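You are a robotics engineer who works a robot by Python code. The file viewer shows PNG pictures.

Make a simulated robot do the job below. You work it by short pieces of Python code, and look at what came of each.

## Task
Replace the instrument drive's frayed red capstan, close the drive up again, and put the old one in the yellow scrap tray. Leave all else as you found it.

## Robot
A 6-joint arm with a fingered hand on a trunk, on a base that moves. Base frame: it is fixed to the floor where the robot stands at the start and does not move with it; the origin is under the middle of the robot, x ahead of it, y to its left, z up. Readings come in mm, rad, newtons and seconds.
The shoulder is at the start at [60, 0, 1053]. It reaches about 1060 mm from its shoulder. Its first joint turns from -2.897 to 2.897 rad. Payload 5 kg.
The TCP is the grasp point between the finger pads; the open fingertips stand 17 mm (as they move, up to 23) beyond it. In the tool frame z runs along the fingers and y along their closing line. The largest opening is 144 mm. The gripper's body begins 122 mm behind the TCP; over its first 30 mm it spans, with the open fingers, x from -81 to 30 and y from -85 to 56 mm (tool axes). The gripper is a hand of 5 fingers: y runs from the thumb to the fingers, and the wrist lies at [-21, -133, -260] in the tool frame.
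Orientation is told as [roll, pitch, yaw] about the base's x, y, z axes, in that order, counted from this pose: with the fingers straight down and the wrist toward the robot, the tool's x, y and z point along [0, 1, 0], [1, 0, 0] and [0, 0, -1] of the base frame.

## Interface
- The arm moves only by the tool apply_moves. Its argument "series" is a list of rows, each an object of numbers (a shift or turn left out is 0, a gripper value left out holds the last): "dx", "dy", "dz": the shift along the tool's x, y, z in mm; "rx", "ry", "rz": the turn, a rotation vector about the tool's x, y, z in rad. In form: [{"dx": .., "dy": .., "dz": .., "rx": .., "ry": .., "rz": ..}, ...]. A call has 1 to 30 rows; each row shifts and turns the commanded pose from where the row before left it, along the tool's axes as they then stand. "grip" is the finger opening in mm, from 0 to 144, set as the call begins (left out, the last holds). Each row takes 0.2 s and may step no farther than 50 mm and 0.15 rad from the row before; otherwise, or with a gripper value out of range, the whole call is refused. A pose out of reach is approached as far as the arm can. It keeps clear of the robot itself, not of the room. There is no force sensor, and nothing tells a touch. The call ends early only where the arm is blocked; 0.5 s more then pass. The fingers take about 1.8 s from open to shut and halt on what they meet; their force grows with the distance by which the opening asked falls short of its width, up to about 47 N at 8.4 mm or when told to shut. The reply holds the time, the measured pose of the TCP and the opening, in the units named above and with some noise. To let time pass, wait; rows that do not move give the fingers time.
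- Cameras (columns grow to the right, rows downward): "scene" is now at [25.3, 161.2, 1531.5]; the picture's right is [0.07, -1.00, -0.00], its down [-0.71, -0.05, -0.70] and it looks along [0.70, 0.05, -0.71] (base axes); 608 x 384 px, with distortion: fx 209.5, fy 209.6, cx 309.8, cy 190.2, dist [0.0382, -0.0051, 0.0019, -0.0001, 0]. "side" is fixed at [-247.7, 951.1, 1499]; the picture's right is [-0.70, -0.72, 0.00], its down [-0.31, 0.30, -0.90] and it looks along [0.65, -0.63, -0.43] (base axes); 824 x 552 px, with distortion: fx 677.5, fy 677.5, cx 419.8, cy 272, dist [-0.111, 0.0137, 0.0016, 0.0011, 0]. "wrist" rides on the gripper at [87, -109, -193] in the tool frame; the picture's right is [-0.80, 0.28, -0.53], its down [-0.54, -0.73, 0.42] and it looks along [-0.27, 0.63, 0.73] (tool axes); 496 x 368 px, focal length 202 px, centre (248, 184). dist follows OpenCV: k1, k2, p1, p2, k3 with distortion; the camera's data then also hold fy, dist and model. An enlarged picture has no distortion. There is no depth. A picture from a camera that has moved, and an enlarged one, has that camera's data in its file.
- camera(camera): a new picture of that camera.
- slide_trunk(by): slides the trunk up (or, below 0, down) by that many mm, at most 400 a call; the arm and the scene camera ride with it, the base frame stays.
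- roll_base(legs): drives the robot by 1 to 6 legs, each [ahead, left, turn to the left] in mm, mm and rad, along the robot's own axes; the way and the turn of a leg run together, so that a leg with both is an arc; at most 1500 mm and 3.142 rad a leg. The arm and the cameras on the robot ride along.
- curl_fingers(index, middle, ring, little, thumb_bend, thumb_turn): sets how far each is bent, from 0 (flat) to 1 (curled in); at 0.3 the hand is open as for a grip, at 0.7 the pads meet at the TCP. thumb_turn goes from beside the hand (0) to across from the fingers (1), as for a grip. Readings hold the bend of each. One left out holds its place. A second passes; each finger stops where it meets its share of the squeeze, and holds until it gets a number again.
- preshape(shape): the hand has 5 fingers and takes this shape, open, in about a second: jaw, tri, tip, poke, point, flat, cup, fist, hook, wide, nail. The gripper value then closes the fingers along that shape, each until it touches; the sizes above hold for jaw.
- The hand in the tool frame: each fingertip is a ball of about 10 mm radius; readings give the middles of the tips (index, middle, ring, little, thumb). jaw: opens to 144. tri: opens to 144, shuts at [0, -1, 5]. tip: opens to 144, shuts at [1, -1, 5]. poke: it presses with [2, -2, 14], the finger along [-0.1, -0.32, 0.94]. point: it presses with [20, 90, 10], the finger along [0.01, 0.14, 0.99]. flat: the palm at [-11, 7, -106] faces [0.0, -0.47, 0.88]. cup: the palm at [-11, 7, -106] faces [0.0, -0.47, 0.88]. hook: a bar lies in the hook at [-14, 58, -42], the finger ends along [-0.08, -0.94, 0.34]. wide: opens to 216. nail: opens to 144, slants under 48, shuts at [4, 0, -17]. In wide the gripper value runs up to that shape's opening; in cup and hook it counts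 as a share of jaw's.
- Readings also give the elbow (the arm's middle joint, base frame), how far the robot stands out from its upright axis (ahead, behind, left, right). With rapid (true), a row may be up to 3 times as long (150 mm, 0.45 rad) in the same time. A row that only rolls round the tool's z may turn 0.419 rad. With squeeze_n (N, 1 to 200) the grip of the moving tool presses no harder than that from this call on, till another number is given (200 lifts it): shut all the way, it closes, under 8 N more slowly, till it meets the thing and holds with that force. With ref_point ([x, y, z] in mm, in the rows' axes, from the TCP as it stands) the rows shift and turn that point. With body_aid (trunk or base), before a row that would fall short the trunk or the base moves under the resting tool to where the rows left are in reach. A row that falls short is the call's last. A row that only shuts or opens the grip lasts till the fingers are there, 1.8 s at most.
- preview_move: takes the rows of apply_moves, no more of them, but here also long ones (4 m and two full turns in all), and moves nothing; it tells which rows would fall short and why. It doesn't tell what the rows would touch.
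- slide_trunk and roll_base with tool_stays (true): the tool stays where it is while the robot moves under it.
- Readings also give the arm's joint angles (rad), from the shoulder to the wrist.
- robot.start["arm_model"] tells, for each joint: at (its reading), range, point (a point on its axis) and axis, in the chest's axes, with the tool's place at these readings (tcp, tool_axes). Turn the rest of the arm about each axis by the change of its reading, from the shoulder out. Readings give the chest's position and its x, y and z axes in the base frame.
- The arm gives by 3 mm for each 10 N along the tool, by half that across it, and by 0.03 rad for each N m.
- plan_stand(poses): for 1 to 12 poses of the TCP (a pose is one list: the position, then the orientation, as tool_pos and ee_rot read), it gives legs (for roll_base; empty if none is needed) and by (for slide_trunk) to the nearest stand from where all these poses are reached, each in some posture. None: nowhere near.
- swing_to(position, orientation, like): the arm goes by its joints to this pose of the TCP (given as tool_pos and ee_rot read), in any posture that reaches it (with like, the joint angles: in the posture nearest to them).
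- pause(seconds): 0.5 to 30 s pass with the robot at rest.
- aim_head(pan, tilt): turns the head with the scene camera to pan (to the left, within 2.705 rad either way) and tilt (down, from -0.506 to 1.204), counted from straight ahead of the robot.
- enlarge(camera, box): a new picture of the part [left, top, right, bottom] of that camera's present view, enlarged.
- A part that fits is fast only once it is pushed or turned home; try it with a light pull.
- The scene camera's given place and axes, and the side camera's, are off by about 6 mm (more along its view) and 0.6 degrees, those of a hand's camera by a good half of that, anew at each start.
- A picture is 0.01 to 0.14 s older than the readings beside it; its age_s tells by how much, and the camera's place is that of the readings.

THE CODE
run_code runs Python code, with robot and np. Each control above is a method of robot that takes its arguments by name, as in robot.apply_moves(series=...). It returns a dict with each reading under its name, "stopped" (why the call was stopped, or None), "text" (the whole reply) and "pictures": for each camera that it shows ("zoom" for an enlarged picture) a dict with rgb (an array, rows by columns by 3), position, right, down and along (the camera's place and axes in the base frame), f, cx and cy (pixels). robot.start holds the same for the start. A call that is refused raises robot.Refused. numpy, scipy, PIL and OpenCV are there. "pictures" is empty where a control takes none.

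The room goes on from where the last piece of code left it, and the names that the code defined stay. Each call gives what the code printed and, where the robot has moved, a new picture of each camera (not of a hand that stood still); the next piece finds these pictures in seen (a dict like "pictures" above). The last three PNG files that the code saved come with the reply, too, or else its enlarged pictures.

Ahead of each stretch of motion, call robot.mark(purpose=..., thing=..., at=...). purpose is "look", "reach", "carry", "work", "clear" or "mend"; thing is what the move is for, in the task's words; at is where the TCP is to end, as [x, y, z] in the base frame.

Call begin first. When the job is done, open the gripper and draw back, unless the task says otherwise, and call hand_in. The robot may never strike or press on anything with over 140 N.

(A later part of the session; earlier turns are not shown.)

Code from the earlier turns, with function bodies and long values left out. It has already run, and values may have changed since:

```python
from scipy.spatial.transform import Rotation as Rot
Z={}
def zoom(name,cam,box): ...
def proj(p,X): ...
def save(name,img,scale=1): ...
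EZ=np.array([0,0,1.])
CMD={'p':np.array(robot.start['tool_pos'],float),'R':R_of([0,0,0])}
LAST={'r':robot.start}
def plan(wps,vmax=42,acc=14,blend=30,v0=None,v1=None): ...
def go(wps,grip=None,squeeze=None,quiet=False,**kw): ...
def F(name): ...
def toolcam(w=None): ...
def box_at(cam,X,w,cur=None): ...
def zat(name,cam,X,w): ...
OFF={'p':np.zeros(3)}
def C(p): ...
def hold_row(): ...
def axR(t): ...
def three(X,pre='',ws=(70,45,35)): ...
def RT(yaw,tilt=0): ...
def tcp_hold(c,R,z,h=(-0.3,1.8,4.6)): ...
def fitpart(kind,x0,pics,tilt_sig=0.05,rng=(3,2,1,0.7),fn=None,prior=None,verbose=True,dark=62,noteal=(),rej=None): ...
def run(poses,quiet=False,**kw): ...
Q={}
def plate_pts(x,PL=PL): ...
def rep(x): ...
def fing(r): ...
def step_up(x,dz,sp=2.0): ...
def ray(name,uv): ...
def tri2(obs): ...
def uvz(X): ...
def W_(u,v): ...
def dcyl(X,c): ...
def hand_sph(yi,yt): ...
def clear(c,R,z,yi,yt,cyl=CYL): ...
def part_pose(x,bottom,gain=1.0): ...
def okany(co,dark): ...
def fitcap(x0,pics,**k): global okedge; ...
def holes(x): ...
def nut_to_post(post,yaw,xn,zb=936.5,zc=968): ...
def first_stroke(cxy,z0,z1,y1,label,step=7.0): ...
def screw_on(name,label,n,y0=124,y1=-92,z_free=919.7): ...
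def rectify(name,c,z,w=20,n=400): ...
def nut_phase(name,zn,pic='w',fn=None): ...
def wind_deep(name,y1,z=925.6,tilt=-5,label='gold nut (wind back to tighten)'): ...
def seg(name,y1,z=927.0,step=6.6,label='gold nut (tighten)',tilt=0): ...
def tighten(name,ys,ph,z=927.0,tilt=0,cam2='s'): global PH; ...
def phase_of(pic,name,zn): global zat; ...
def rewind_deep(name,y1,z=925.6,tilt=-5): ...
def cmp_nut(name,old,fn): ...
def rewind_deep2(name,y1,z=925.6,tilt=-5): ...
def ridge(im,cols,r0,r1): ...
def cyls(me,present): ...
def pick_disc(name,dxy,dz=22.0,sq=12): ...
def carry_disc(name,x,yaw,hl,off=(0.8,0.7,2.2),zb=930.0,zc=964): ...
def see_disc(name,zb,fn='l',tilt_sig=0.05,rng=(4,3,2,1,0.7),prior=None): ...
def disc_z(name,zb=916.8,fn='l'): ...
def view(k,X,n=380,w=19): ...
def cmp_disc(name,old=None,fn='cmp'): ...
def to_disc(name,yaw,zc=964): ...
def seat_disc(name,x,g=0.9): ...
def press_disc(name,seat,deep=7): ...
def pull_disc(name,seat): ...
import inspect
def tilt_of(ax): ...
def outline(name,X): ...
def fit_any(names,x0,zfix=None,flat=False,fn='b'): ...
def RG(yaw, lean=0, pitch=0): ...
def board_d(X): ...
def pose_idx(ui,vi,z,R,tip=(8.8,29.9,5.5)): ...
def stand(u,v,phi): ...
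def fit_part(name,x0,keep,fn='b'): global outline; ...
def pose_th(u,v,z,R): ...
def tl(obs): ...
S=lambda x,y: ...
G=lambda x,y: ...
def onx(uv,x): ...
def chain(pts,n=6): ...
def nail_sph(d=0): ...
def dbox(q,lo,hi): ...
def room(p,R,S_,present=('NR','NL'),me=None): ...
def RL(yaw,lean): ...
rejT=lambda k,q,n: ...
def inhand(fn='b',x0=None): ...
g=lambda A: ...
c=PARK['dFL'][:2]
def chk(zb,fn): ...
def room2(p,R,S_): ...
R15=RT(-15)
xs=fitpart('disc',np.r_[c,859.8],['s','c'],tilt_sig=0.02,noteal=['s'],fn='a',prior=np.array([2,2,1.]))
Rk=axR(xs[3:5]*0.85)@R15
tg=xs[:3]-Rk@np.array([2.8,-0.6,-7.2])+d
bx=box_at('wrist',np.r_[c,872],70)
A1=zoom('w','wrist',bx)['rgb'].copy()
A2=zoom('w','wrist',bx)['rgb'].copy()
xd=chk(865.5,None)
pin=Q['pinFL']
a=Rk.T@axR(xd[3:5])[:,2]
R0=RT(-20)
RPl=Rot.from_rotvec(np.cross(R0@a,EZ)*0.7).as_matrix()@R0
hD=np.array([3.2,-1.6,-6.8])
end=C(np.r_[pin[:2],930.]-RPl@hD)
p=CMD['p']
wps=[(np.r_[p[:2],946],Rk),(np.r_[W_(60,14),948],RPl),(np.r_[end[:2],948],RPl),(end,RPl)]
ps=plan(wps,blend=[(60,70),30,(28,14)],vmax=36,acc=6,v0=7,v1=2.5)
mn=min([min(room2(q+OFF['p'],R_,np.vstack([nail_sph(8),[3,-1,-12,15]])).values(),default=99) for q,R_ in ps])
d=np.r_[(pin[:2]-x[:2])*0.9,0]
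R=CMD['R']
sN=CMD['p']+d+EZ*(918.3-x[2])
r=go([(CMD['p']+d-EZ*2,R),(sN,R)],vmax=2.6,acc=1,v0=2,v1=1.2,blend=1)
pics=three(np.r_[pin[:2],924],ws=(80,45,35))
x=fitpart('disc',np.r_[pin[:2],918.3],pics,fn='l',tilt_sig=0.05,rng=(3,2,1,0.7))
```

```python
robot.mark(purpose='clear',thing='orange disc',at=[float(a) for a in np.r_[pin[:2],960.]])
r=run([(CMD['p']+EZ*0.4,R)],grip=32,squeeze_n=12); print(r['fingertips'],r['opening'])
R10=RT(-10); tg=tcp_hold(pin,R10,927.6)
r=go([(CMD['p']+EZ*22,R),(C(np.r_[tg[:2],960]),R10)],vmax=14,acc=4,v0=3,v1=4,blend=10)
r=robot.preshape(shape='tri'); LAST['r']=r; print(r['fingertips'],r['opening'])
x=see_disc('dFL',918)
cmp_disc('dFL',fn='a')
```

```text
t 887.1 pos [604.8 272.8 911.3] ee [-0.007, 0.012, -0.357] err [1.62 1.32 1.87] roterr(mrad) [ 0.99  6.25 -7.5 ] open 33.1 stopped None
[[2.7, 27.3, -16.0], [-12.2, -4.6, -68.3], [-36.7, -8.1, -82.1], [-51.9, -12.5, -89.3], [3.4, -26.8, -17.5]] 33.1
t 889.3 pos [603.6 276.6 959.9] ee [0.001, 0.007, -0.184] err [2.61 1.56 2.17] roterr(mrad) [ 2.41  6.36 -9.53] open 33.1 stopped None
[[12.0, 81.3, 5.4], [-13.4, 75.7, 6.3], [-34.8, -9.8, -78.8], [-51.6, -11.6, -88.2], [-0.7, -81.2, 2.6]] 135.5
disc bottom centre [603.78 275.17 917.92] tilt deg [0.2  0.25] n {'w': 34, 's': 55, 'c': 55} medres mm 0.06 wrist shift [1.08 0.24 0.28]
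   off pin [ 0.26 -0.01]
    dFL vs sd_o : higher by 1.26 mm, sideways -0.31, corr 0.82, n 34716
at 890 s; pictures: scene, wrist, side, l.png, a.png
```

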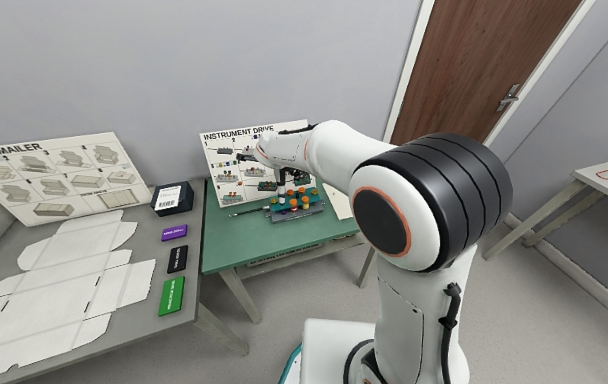

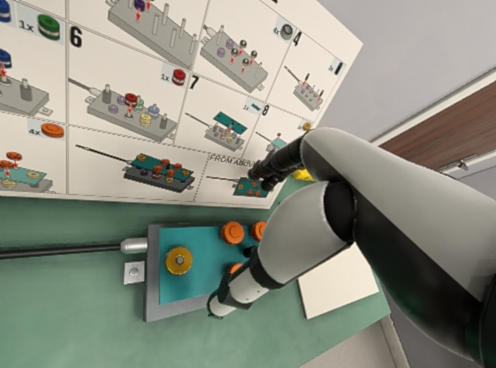

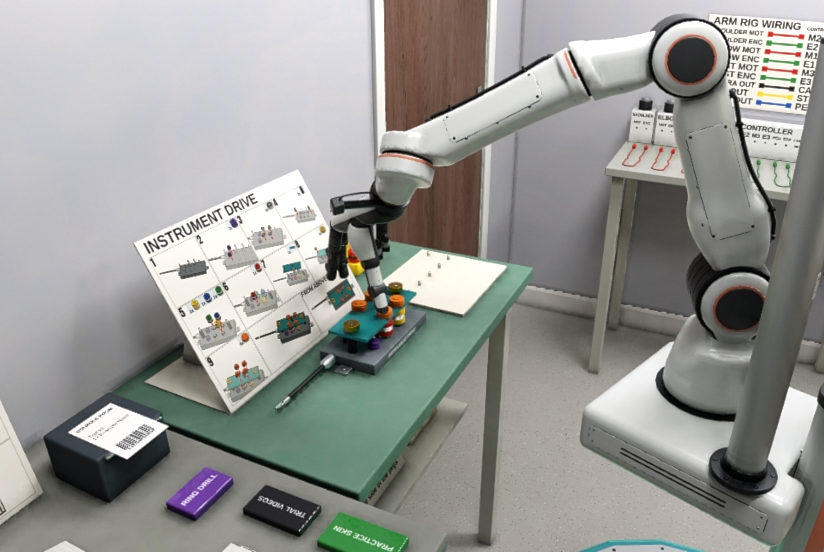

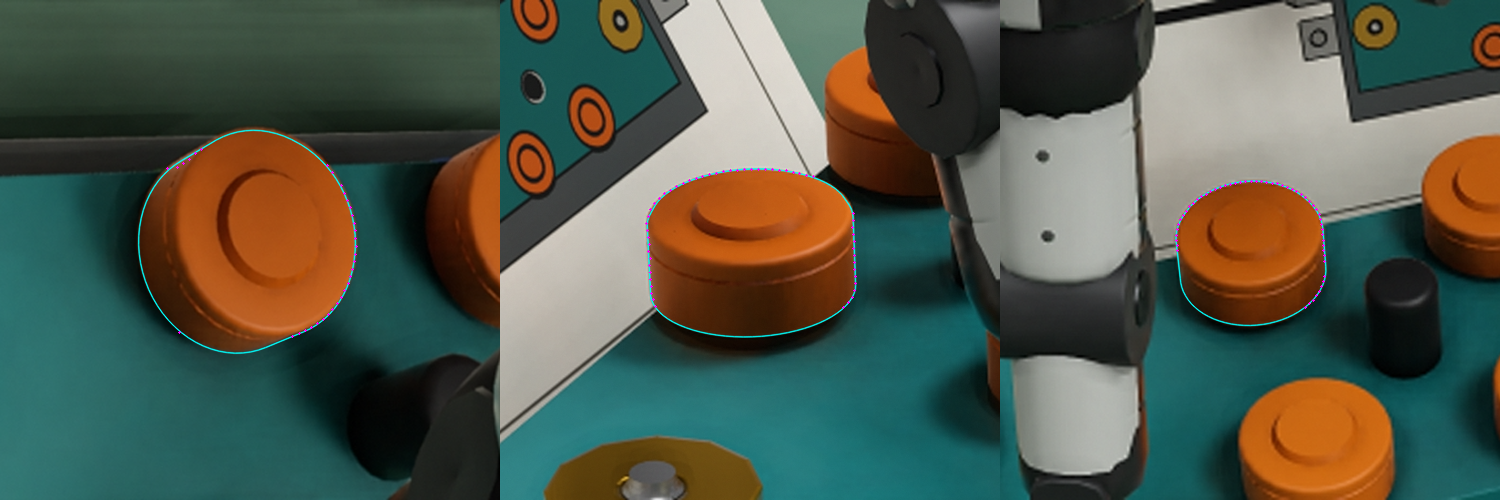

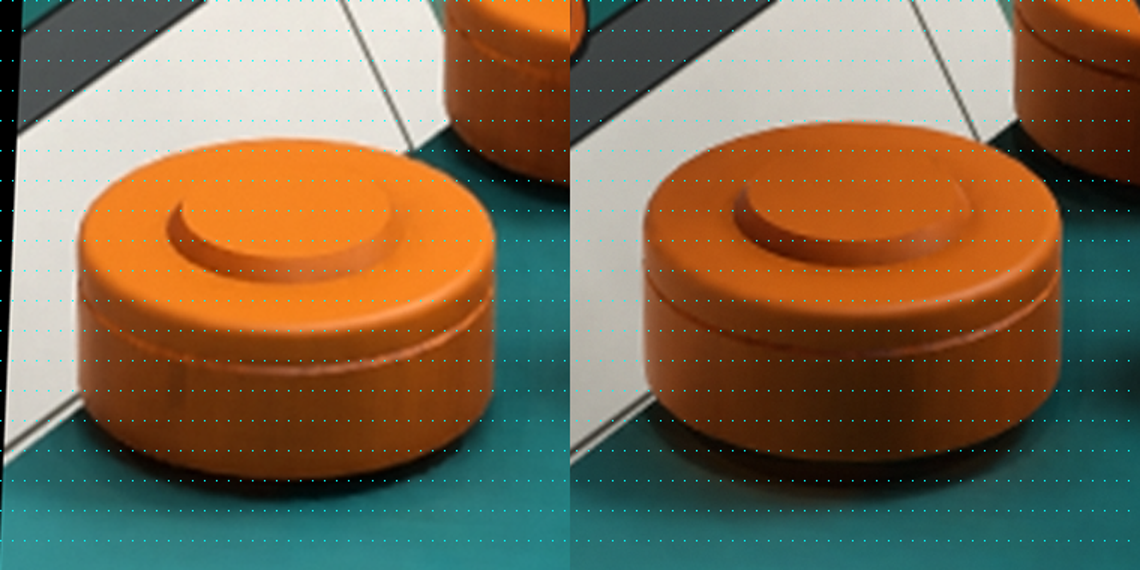

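```python
OFF['p']=np.array([1.2,1.0,2.3]); seat=C(np.r_[pin[:2],916.6]-R10@np.array([-0.2,1.8,15.3]))
robot.mark(purpose='reach',thing='orange disc',at=[float(a) for a in seat+OFF['p']])
r=go([(seat+EZ*19,R10)],vmax=1.3,acc=1,v0=1,v1=1,grip=34,squeeze=30); print(r['fingertips'],r['opening'])
three(np.r_[pin[:2],924])
xw=fitpart('disc',x,['w'],tilt_sig=1e-3,fn='b'); p,Rw=toolcam(Z['w']); m1=Rw.T@(xw[:3]-p); print('free depth',m1)
xw=fitpart('disc',np.r_[pin[:2],p[2]-(CMD['p'][2]+2.3-917.9)],['w'],tilt_sig=1e-3,prior=np.array([20,20,0.05]),verbose=False); m2=Rw.T@(xw[:3]-p); print('depth by cmd',m2)
```

```text
t 893.9 pos [602.3 276.2 950.9] ee [0.001, 0.007, -0.186] err [1.68 1.5  2.27] roterr(mrad) [  2.42   6.36 -11.53] open 32.5 stopped None
[[11.8, 26.7, 7.0], [-12.5, 27.5, 6.2], [-34.8, -9.8, -78.8], [-51.6, -11.6, -88.2], [-0.3, -27.8, 3.9]] 32.5
disc bottom centre [604.03 276.83 918.95] tilt deg [0.2  0.25] n {'w': 29} medres mm 0.02 wrist shift [0. 0. 0.]
free depth [ 0.4   1.59 32.19]
depth by cmd [ 0.03  2.08 33.02]
at 894 s; pictures: scene, wrist, side, b.png
```

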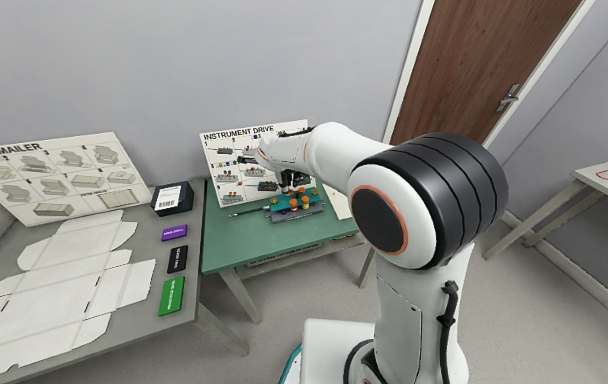

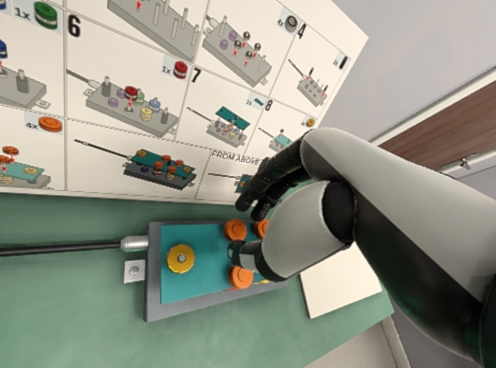

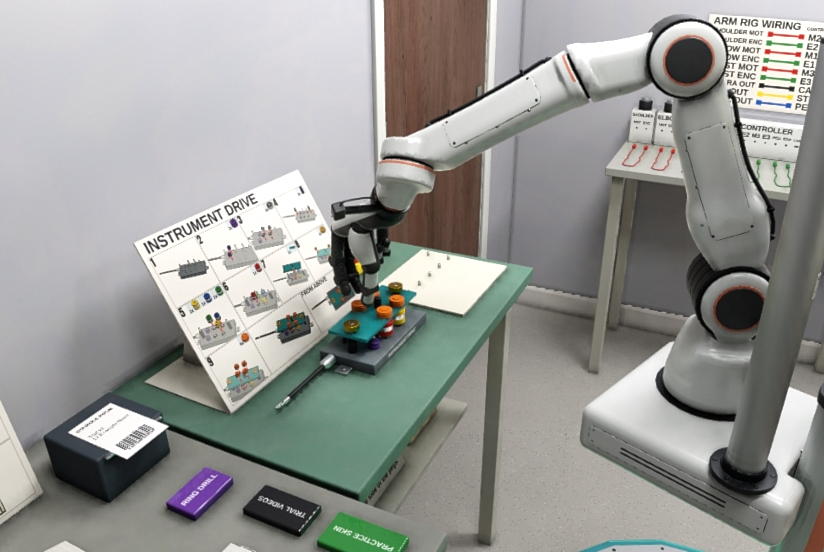

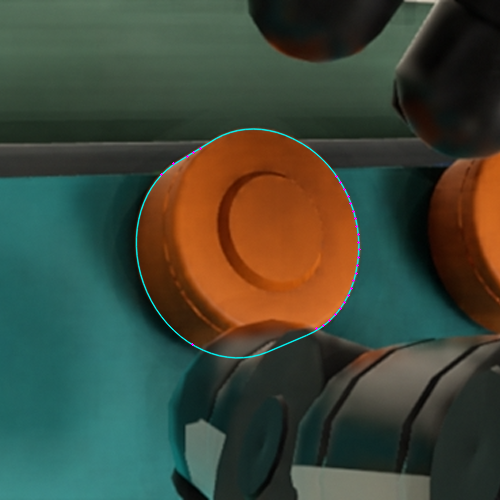

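```python
seat=seat+R10@np.array([0.3,0.0,0])
r=go([(seat+EZ*1.4,R10)],vmax=6,acc=2,v0=3,v1=1.5)
r=run(hold_row()*2,grip=0,squeeze_n=12); print(r['fingertips'],r['opening'])
dz=press_disc('dFL',seat)
```

```text
t 895.3 pos [602.6 276.2 933.4] ee [0.002, 0.007, -0.186] err [1.93 1.21 2.37] roterr(mrad) [  3.4    6.18 -11.54] open 32.5 stopped None
t 897.0 pos [602.6 276.1 933.4] ee [0.002, 0.007, -0.186] err [1.93 1.11 2.37] roterr(mrad) [  3.4    6.18 -11.54] open 18.0 stopped None
[[13.3, 18.7, 6.8], [-11.9, 19.3, 5.1], [-35.4, -9.0, -89.0], [-52.2, -9.5, -97.1], [-0.2, -20.1, 4.1]] 18.0
t 898.2 pos [601.5 276.  930.8] ee [0.007, 0.004, -0.182] err [0.83 1.01 8.17] roterr(mrad) [ 7.78  2.34 -7.54] open 17.6 stopped None
[[13.3, 18.7, 6.8], [-12.4, 19.2, 4.5], [-34.6, -5.8, -92.4], [-53.0, -8.4, -99.5], [-0.2, -20.1, 4.1]] 17.6
    dFL vs sd_o : higher by -0.19 mm, sideways -0.12, corr 0.61, n 13117
at 898 s; pictures: scene, wrist, side, a.png
```

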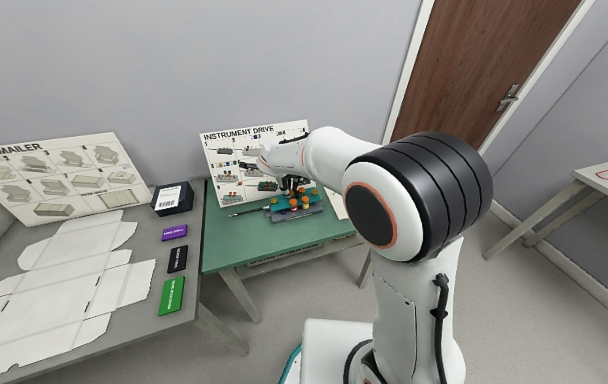

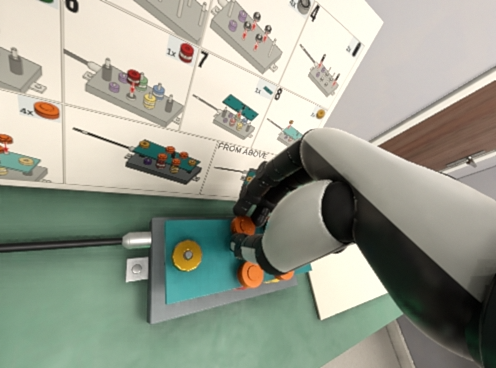

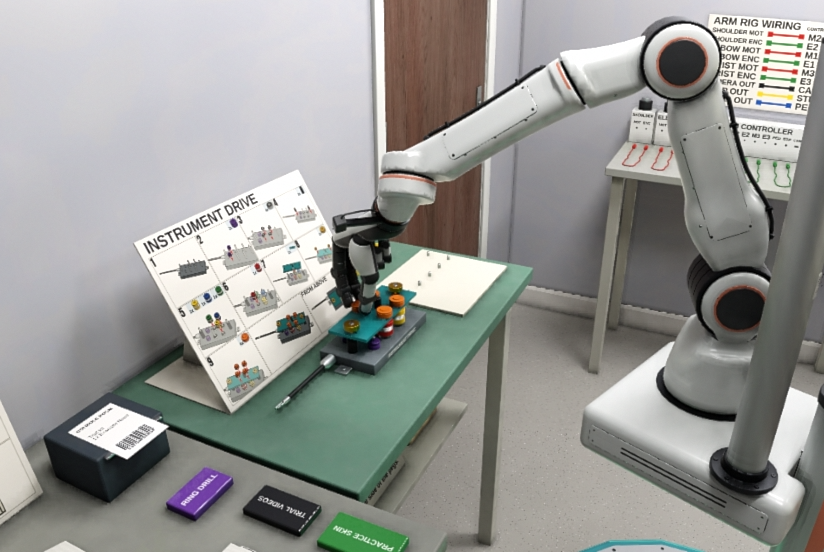

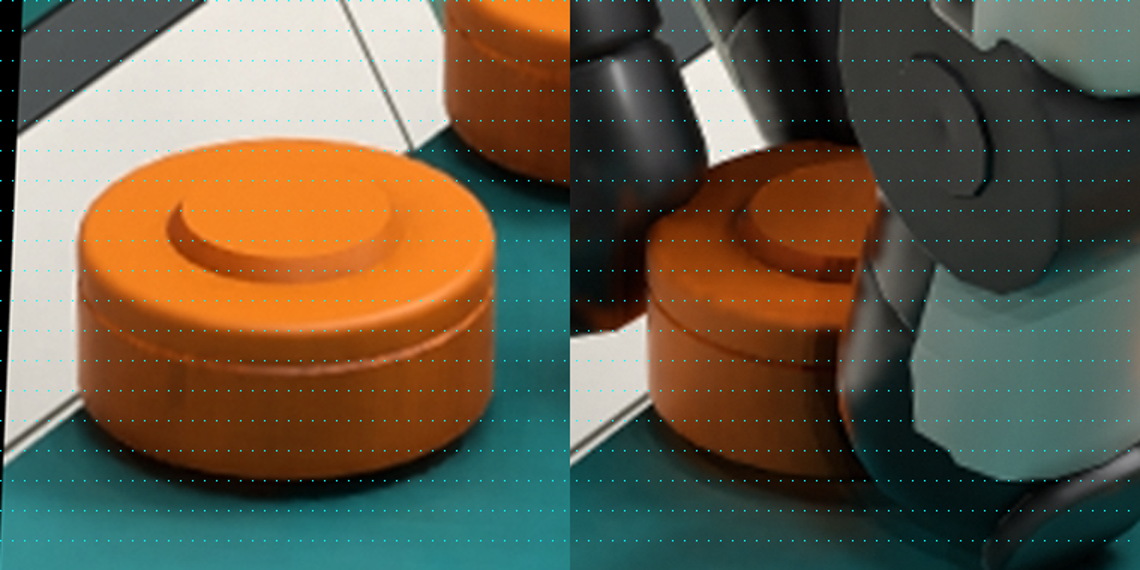

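```python
dz=pull_disc('dFL',seat)
```

```text
t 899.3 pos [602.4 275.7 933.4] ee [-0.001, 0.008, -0.185] err [1.73 0.71 2.57] roterr(mrad) [  0.63   7.7  -10.53] open 17.8 stopped None
[[13.3, 18.7, 6.8], [-12.4, 19.2, 4.5], [-34.6, -5.8, -92.4], [-52.2, -6.9, -101.1], [-0.2, -20.1, 4.1]] 17.8
    dFL vs sd_o : higher by -0.16 mm, sideways -0.13, corr 0.63, n 12495
at 899 s; pictures: scene, wrist, side, b.png
```

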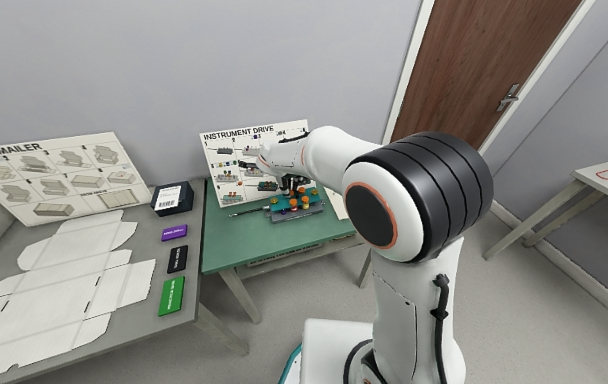

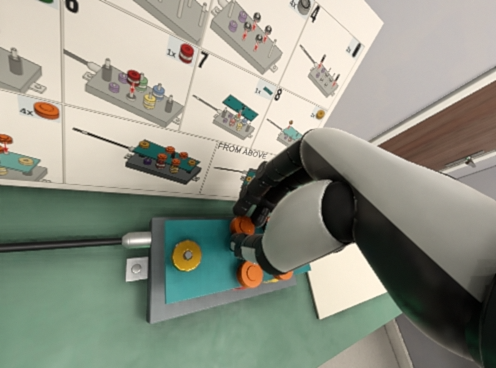

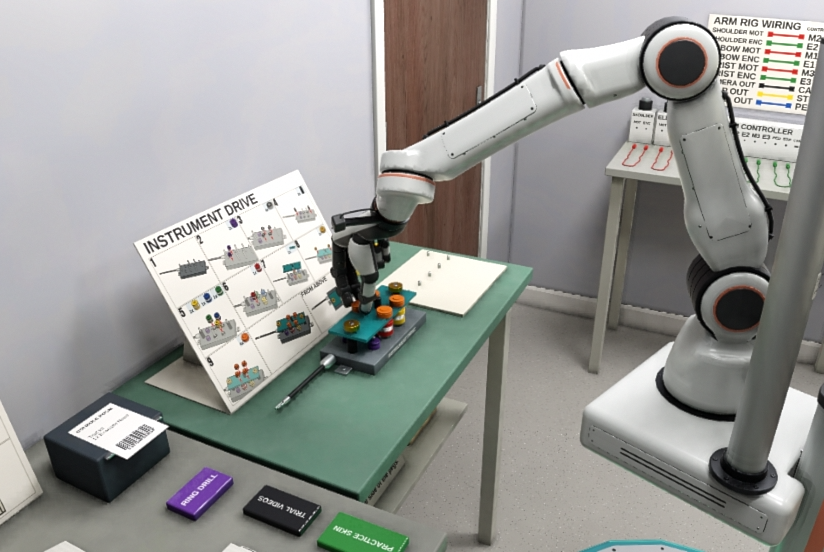

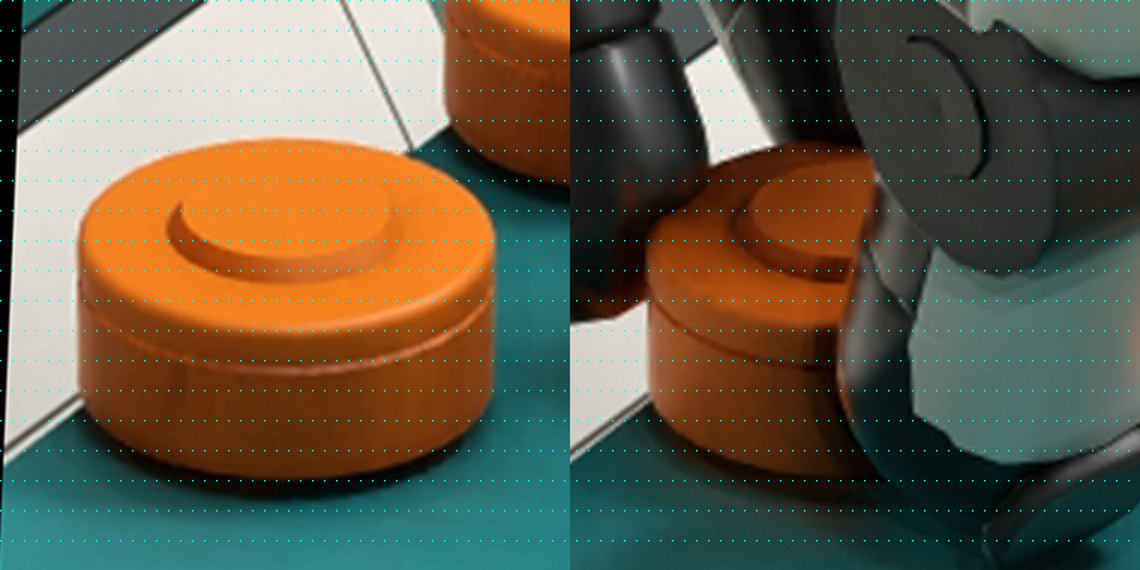

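```python
home=np.array([500.,40.,1070.])
robot.mark(purpose='clear',thing='instrument drive',at=[float(a) for a in home])
r=run([(seat+EZ*0.6,CMD['R'])],grip=33,squeeze_n=12); print(r['fingertips'],r['opening'])
p=CMD['p']; ps=plan([(np.r_[p[:2],1010],R10),(home,RT(0))],vmax=40,acc=6,v0=4,v1=5,blend=[(45,60)])
k=next(i for i,(q,_) in enumerate(ps) if q[2]>965)+1
r=run(ps[:k],quiet=True); r=run(ps[k:],grip=144,squeeze_n=200); print(r['opening'])
for n in('dNL','dNR','dFL','dFR'): cmp_disc(n,fn=None)
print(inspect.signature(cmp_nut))
zat('s','side',np.r_[W_(-10,0),900],150); save('s',Z['s']['rgb'],1.3)
zat('c','scene',np.r_[W_(80,40),880],150); save('c',Z['c']['rgb'],2)
zat('t','side',np.array([886,60,870.]),70); save('t',Z['t']['rgb'],1)
```

```text
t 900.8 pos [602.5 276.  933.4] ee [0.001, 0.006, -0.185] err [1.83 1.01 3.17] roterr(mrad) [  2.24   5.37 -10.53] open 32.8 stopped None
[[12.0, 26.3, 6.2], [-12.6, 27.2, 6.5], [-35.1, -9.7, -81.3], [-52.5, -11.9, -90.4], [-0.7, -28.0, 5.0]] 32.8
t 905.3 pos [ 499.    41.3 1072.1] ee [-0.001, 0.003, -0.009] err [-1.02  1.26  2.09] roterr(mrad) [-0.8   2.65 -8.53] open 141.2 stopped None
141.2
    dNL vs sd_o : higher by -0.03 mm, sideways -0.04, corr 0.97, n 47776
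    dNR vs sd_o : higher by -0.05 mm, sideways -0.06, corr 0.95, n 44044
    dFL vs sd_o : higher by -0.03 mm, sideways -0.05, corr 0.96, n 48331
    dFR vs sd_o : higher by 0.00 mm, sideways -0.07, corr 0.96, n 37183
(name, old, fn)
at 905 s; pictures: scene, wrist, side, s.png, c.png, t.png
```

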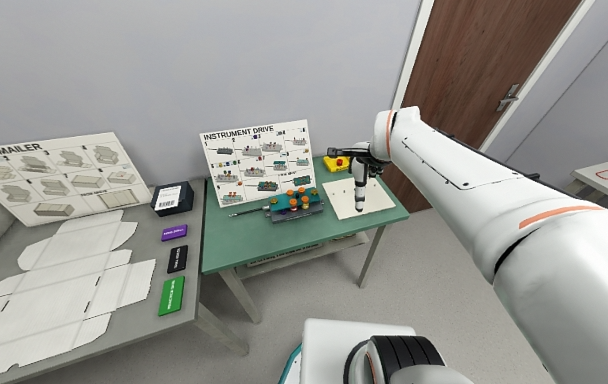

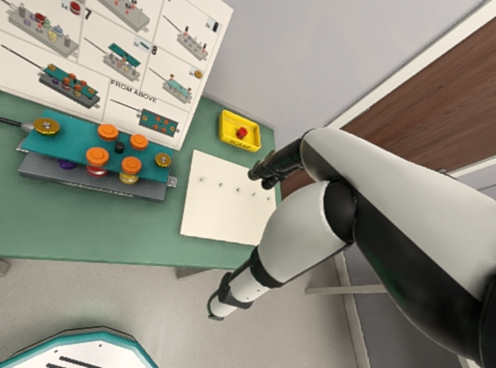

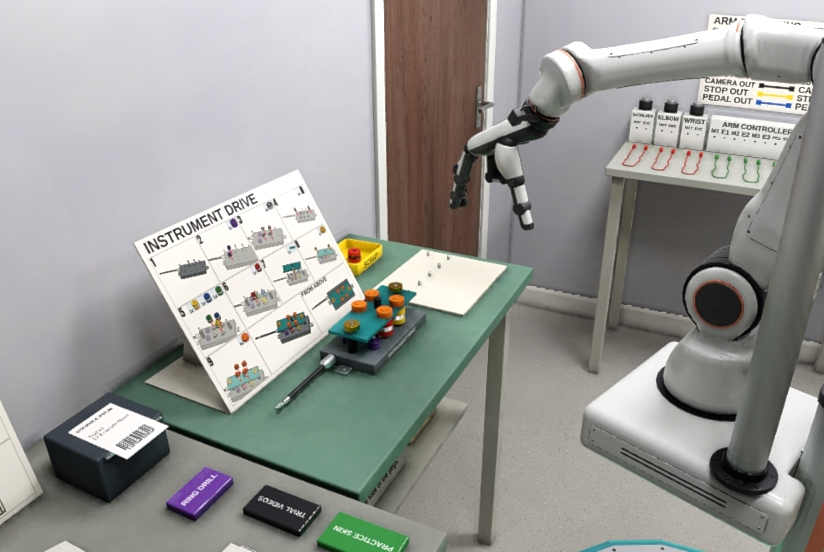

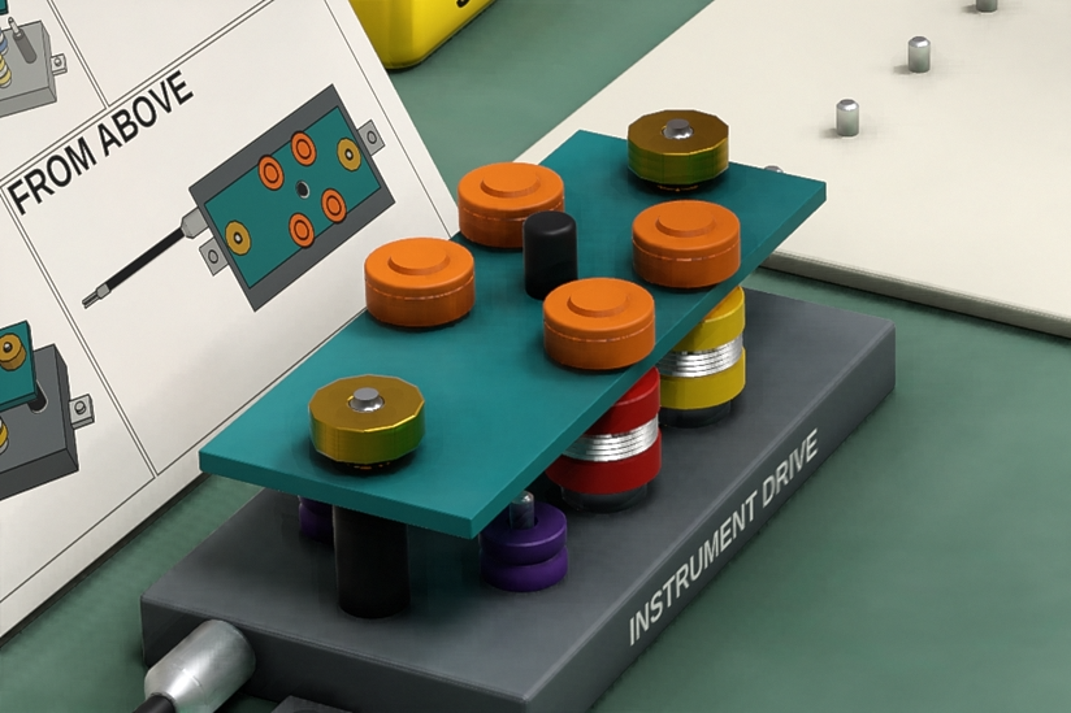

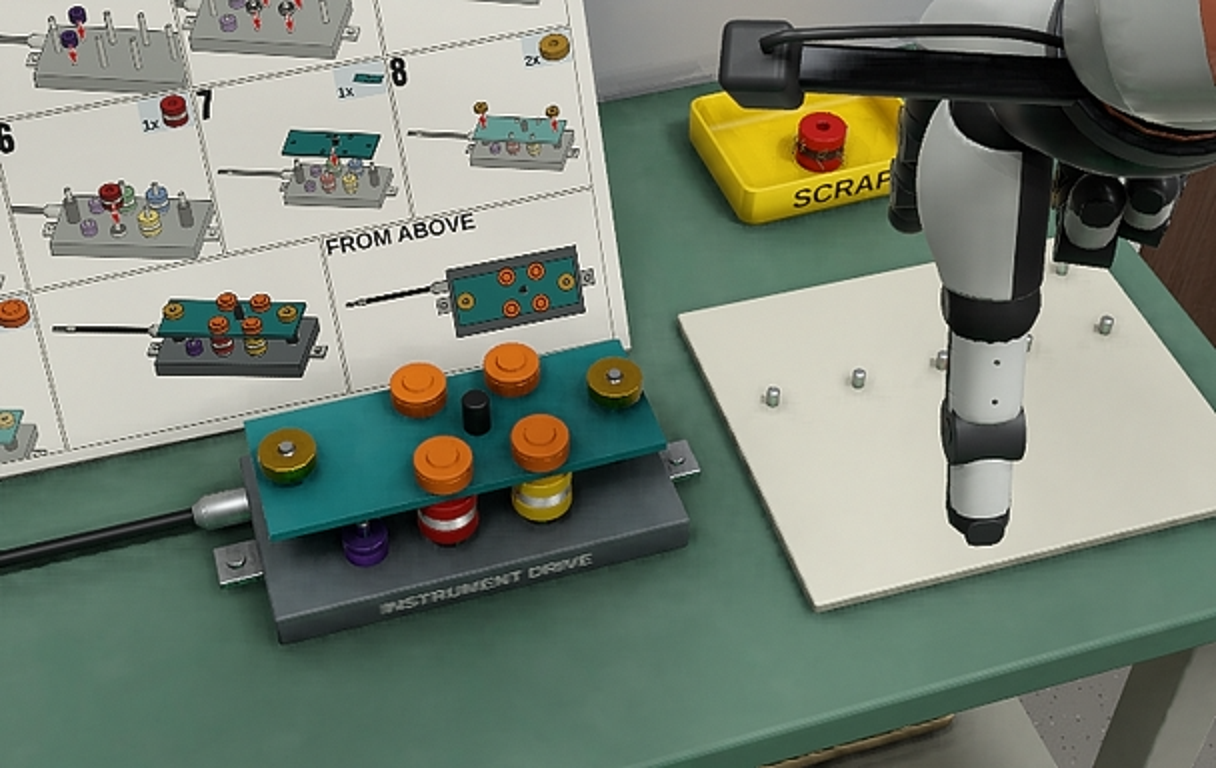

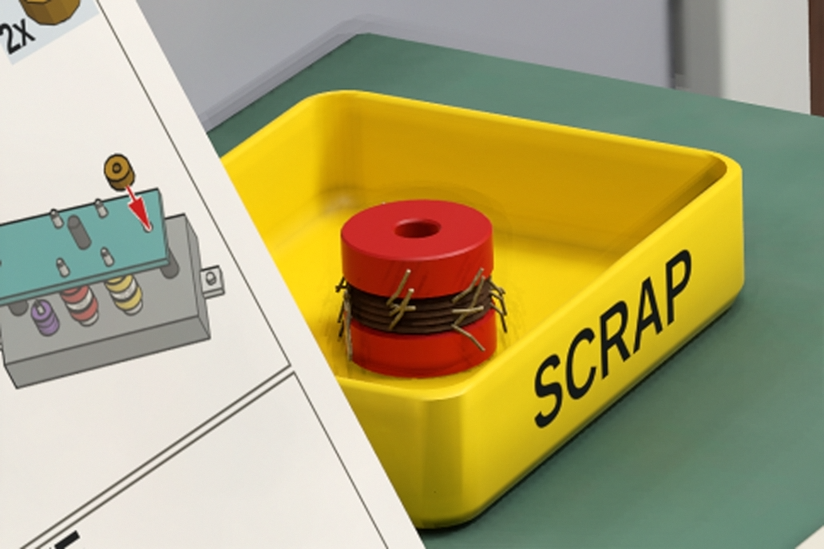

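```python
s0=robot.start['pictures']['side']['rgb']; s1=robot.camera(camera='side')['pictures']['side']['rgb']
save('a',np.hstack([s0[150:552,30:560],s1[150:552,30:560]]),1.4)
print([k for k in Z if k.startswith('sd')])
ims=[]
for X in(np.r_[W_(-94.4,0),922],np.r_[W_(69.7,0),922],np.r_[W_(-24,-26),890]):
    zat('s','side',X,24); best=None
    for k in [k for k in Z if k.startswith('sd')]:
        p=F(k); uv=proj(p,X)[0]; H,W=p['rgb'].shape[:2]
        if 50<uv[0]<W-50 and 50<uv[1]<H-50 and (best is None or p['f']>F(best)['f']): best=k
    print(best); im=np.vstack([view(best,X,w=21)[0],view('s',X,w=21)[0]]) if best else np.vstack([view('s',X,w=21)[0]]*2)
    ims.append(im)
im=np.vstack([np.hstack([i[:380],i[380:]]) for i in ims]).copy()
for y in range(0,im.shape[0],20): im[y,::8]=(0,255,255)
save('b',im,1)
```

```text
['sd_d', 'sd_m', 'sd_n', 'sd_o', 'sd_h1', 'sd_f1', 'sd_2', 'sd_p']
sd_n
sd_o
sd_o
at 905 s; pictures: a.png, b.png
```

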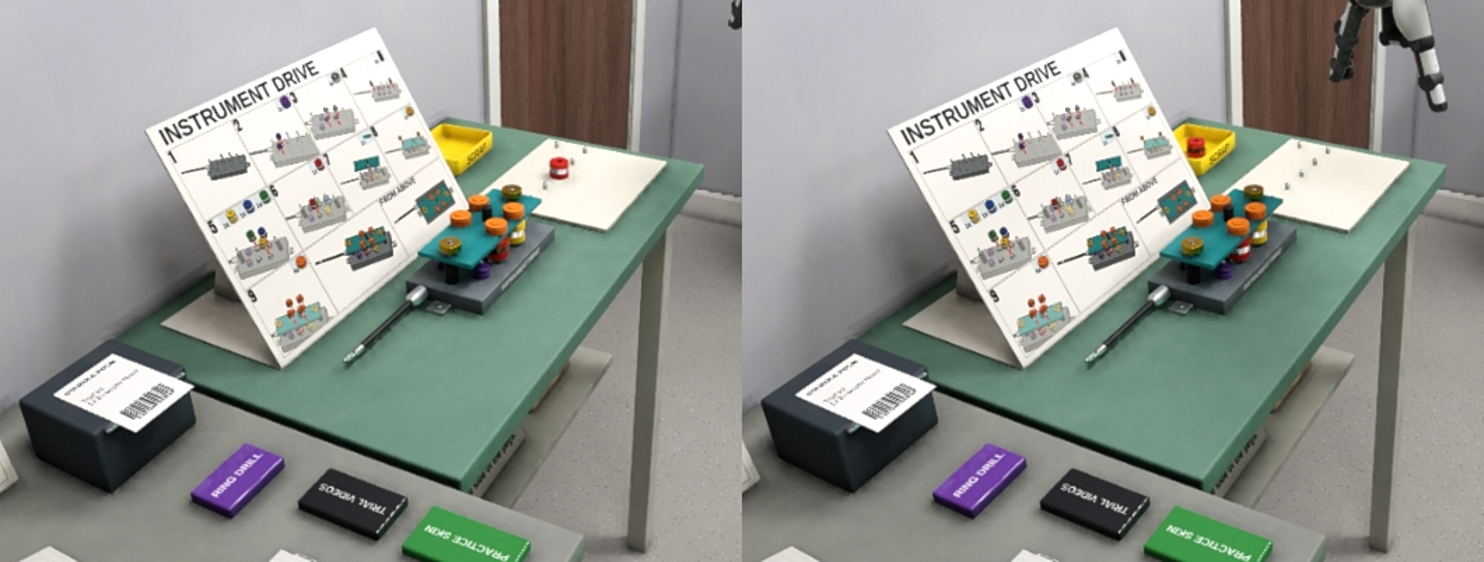

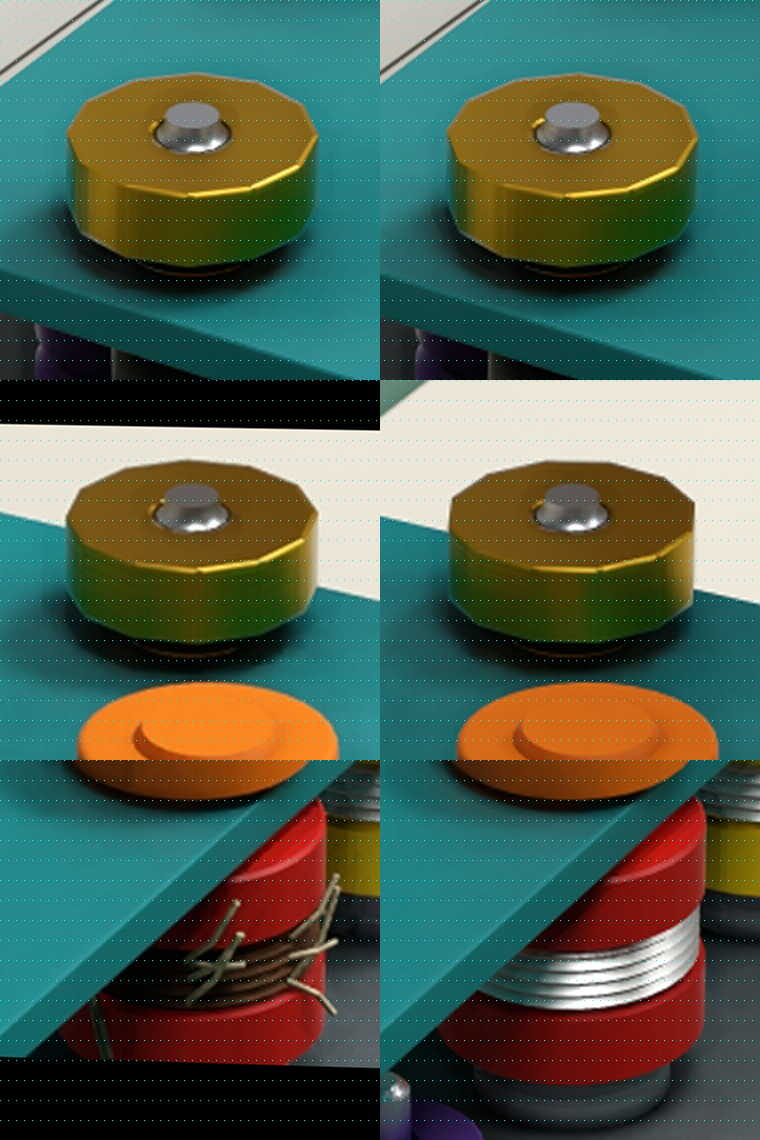

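Request:
hand_in()

```text
Handed in.
```

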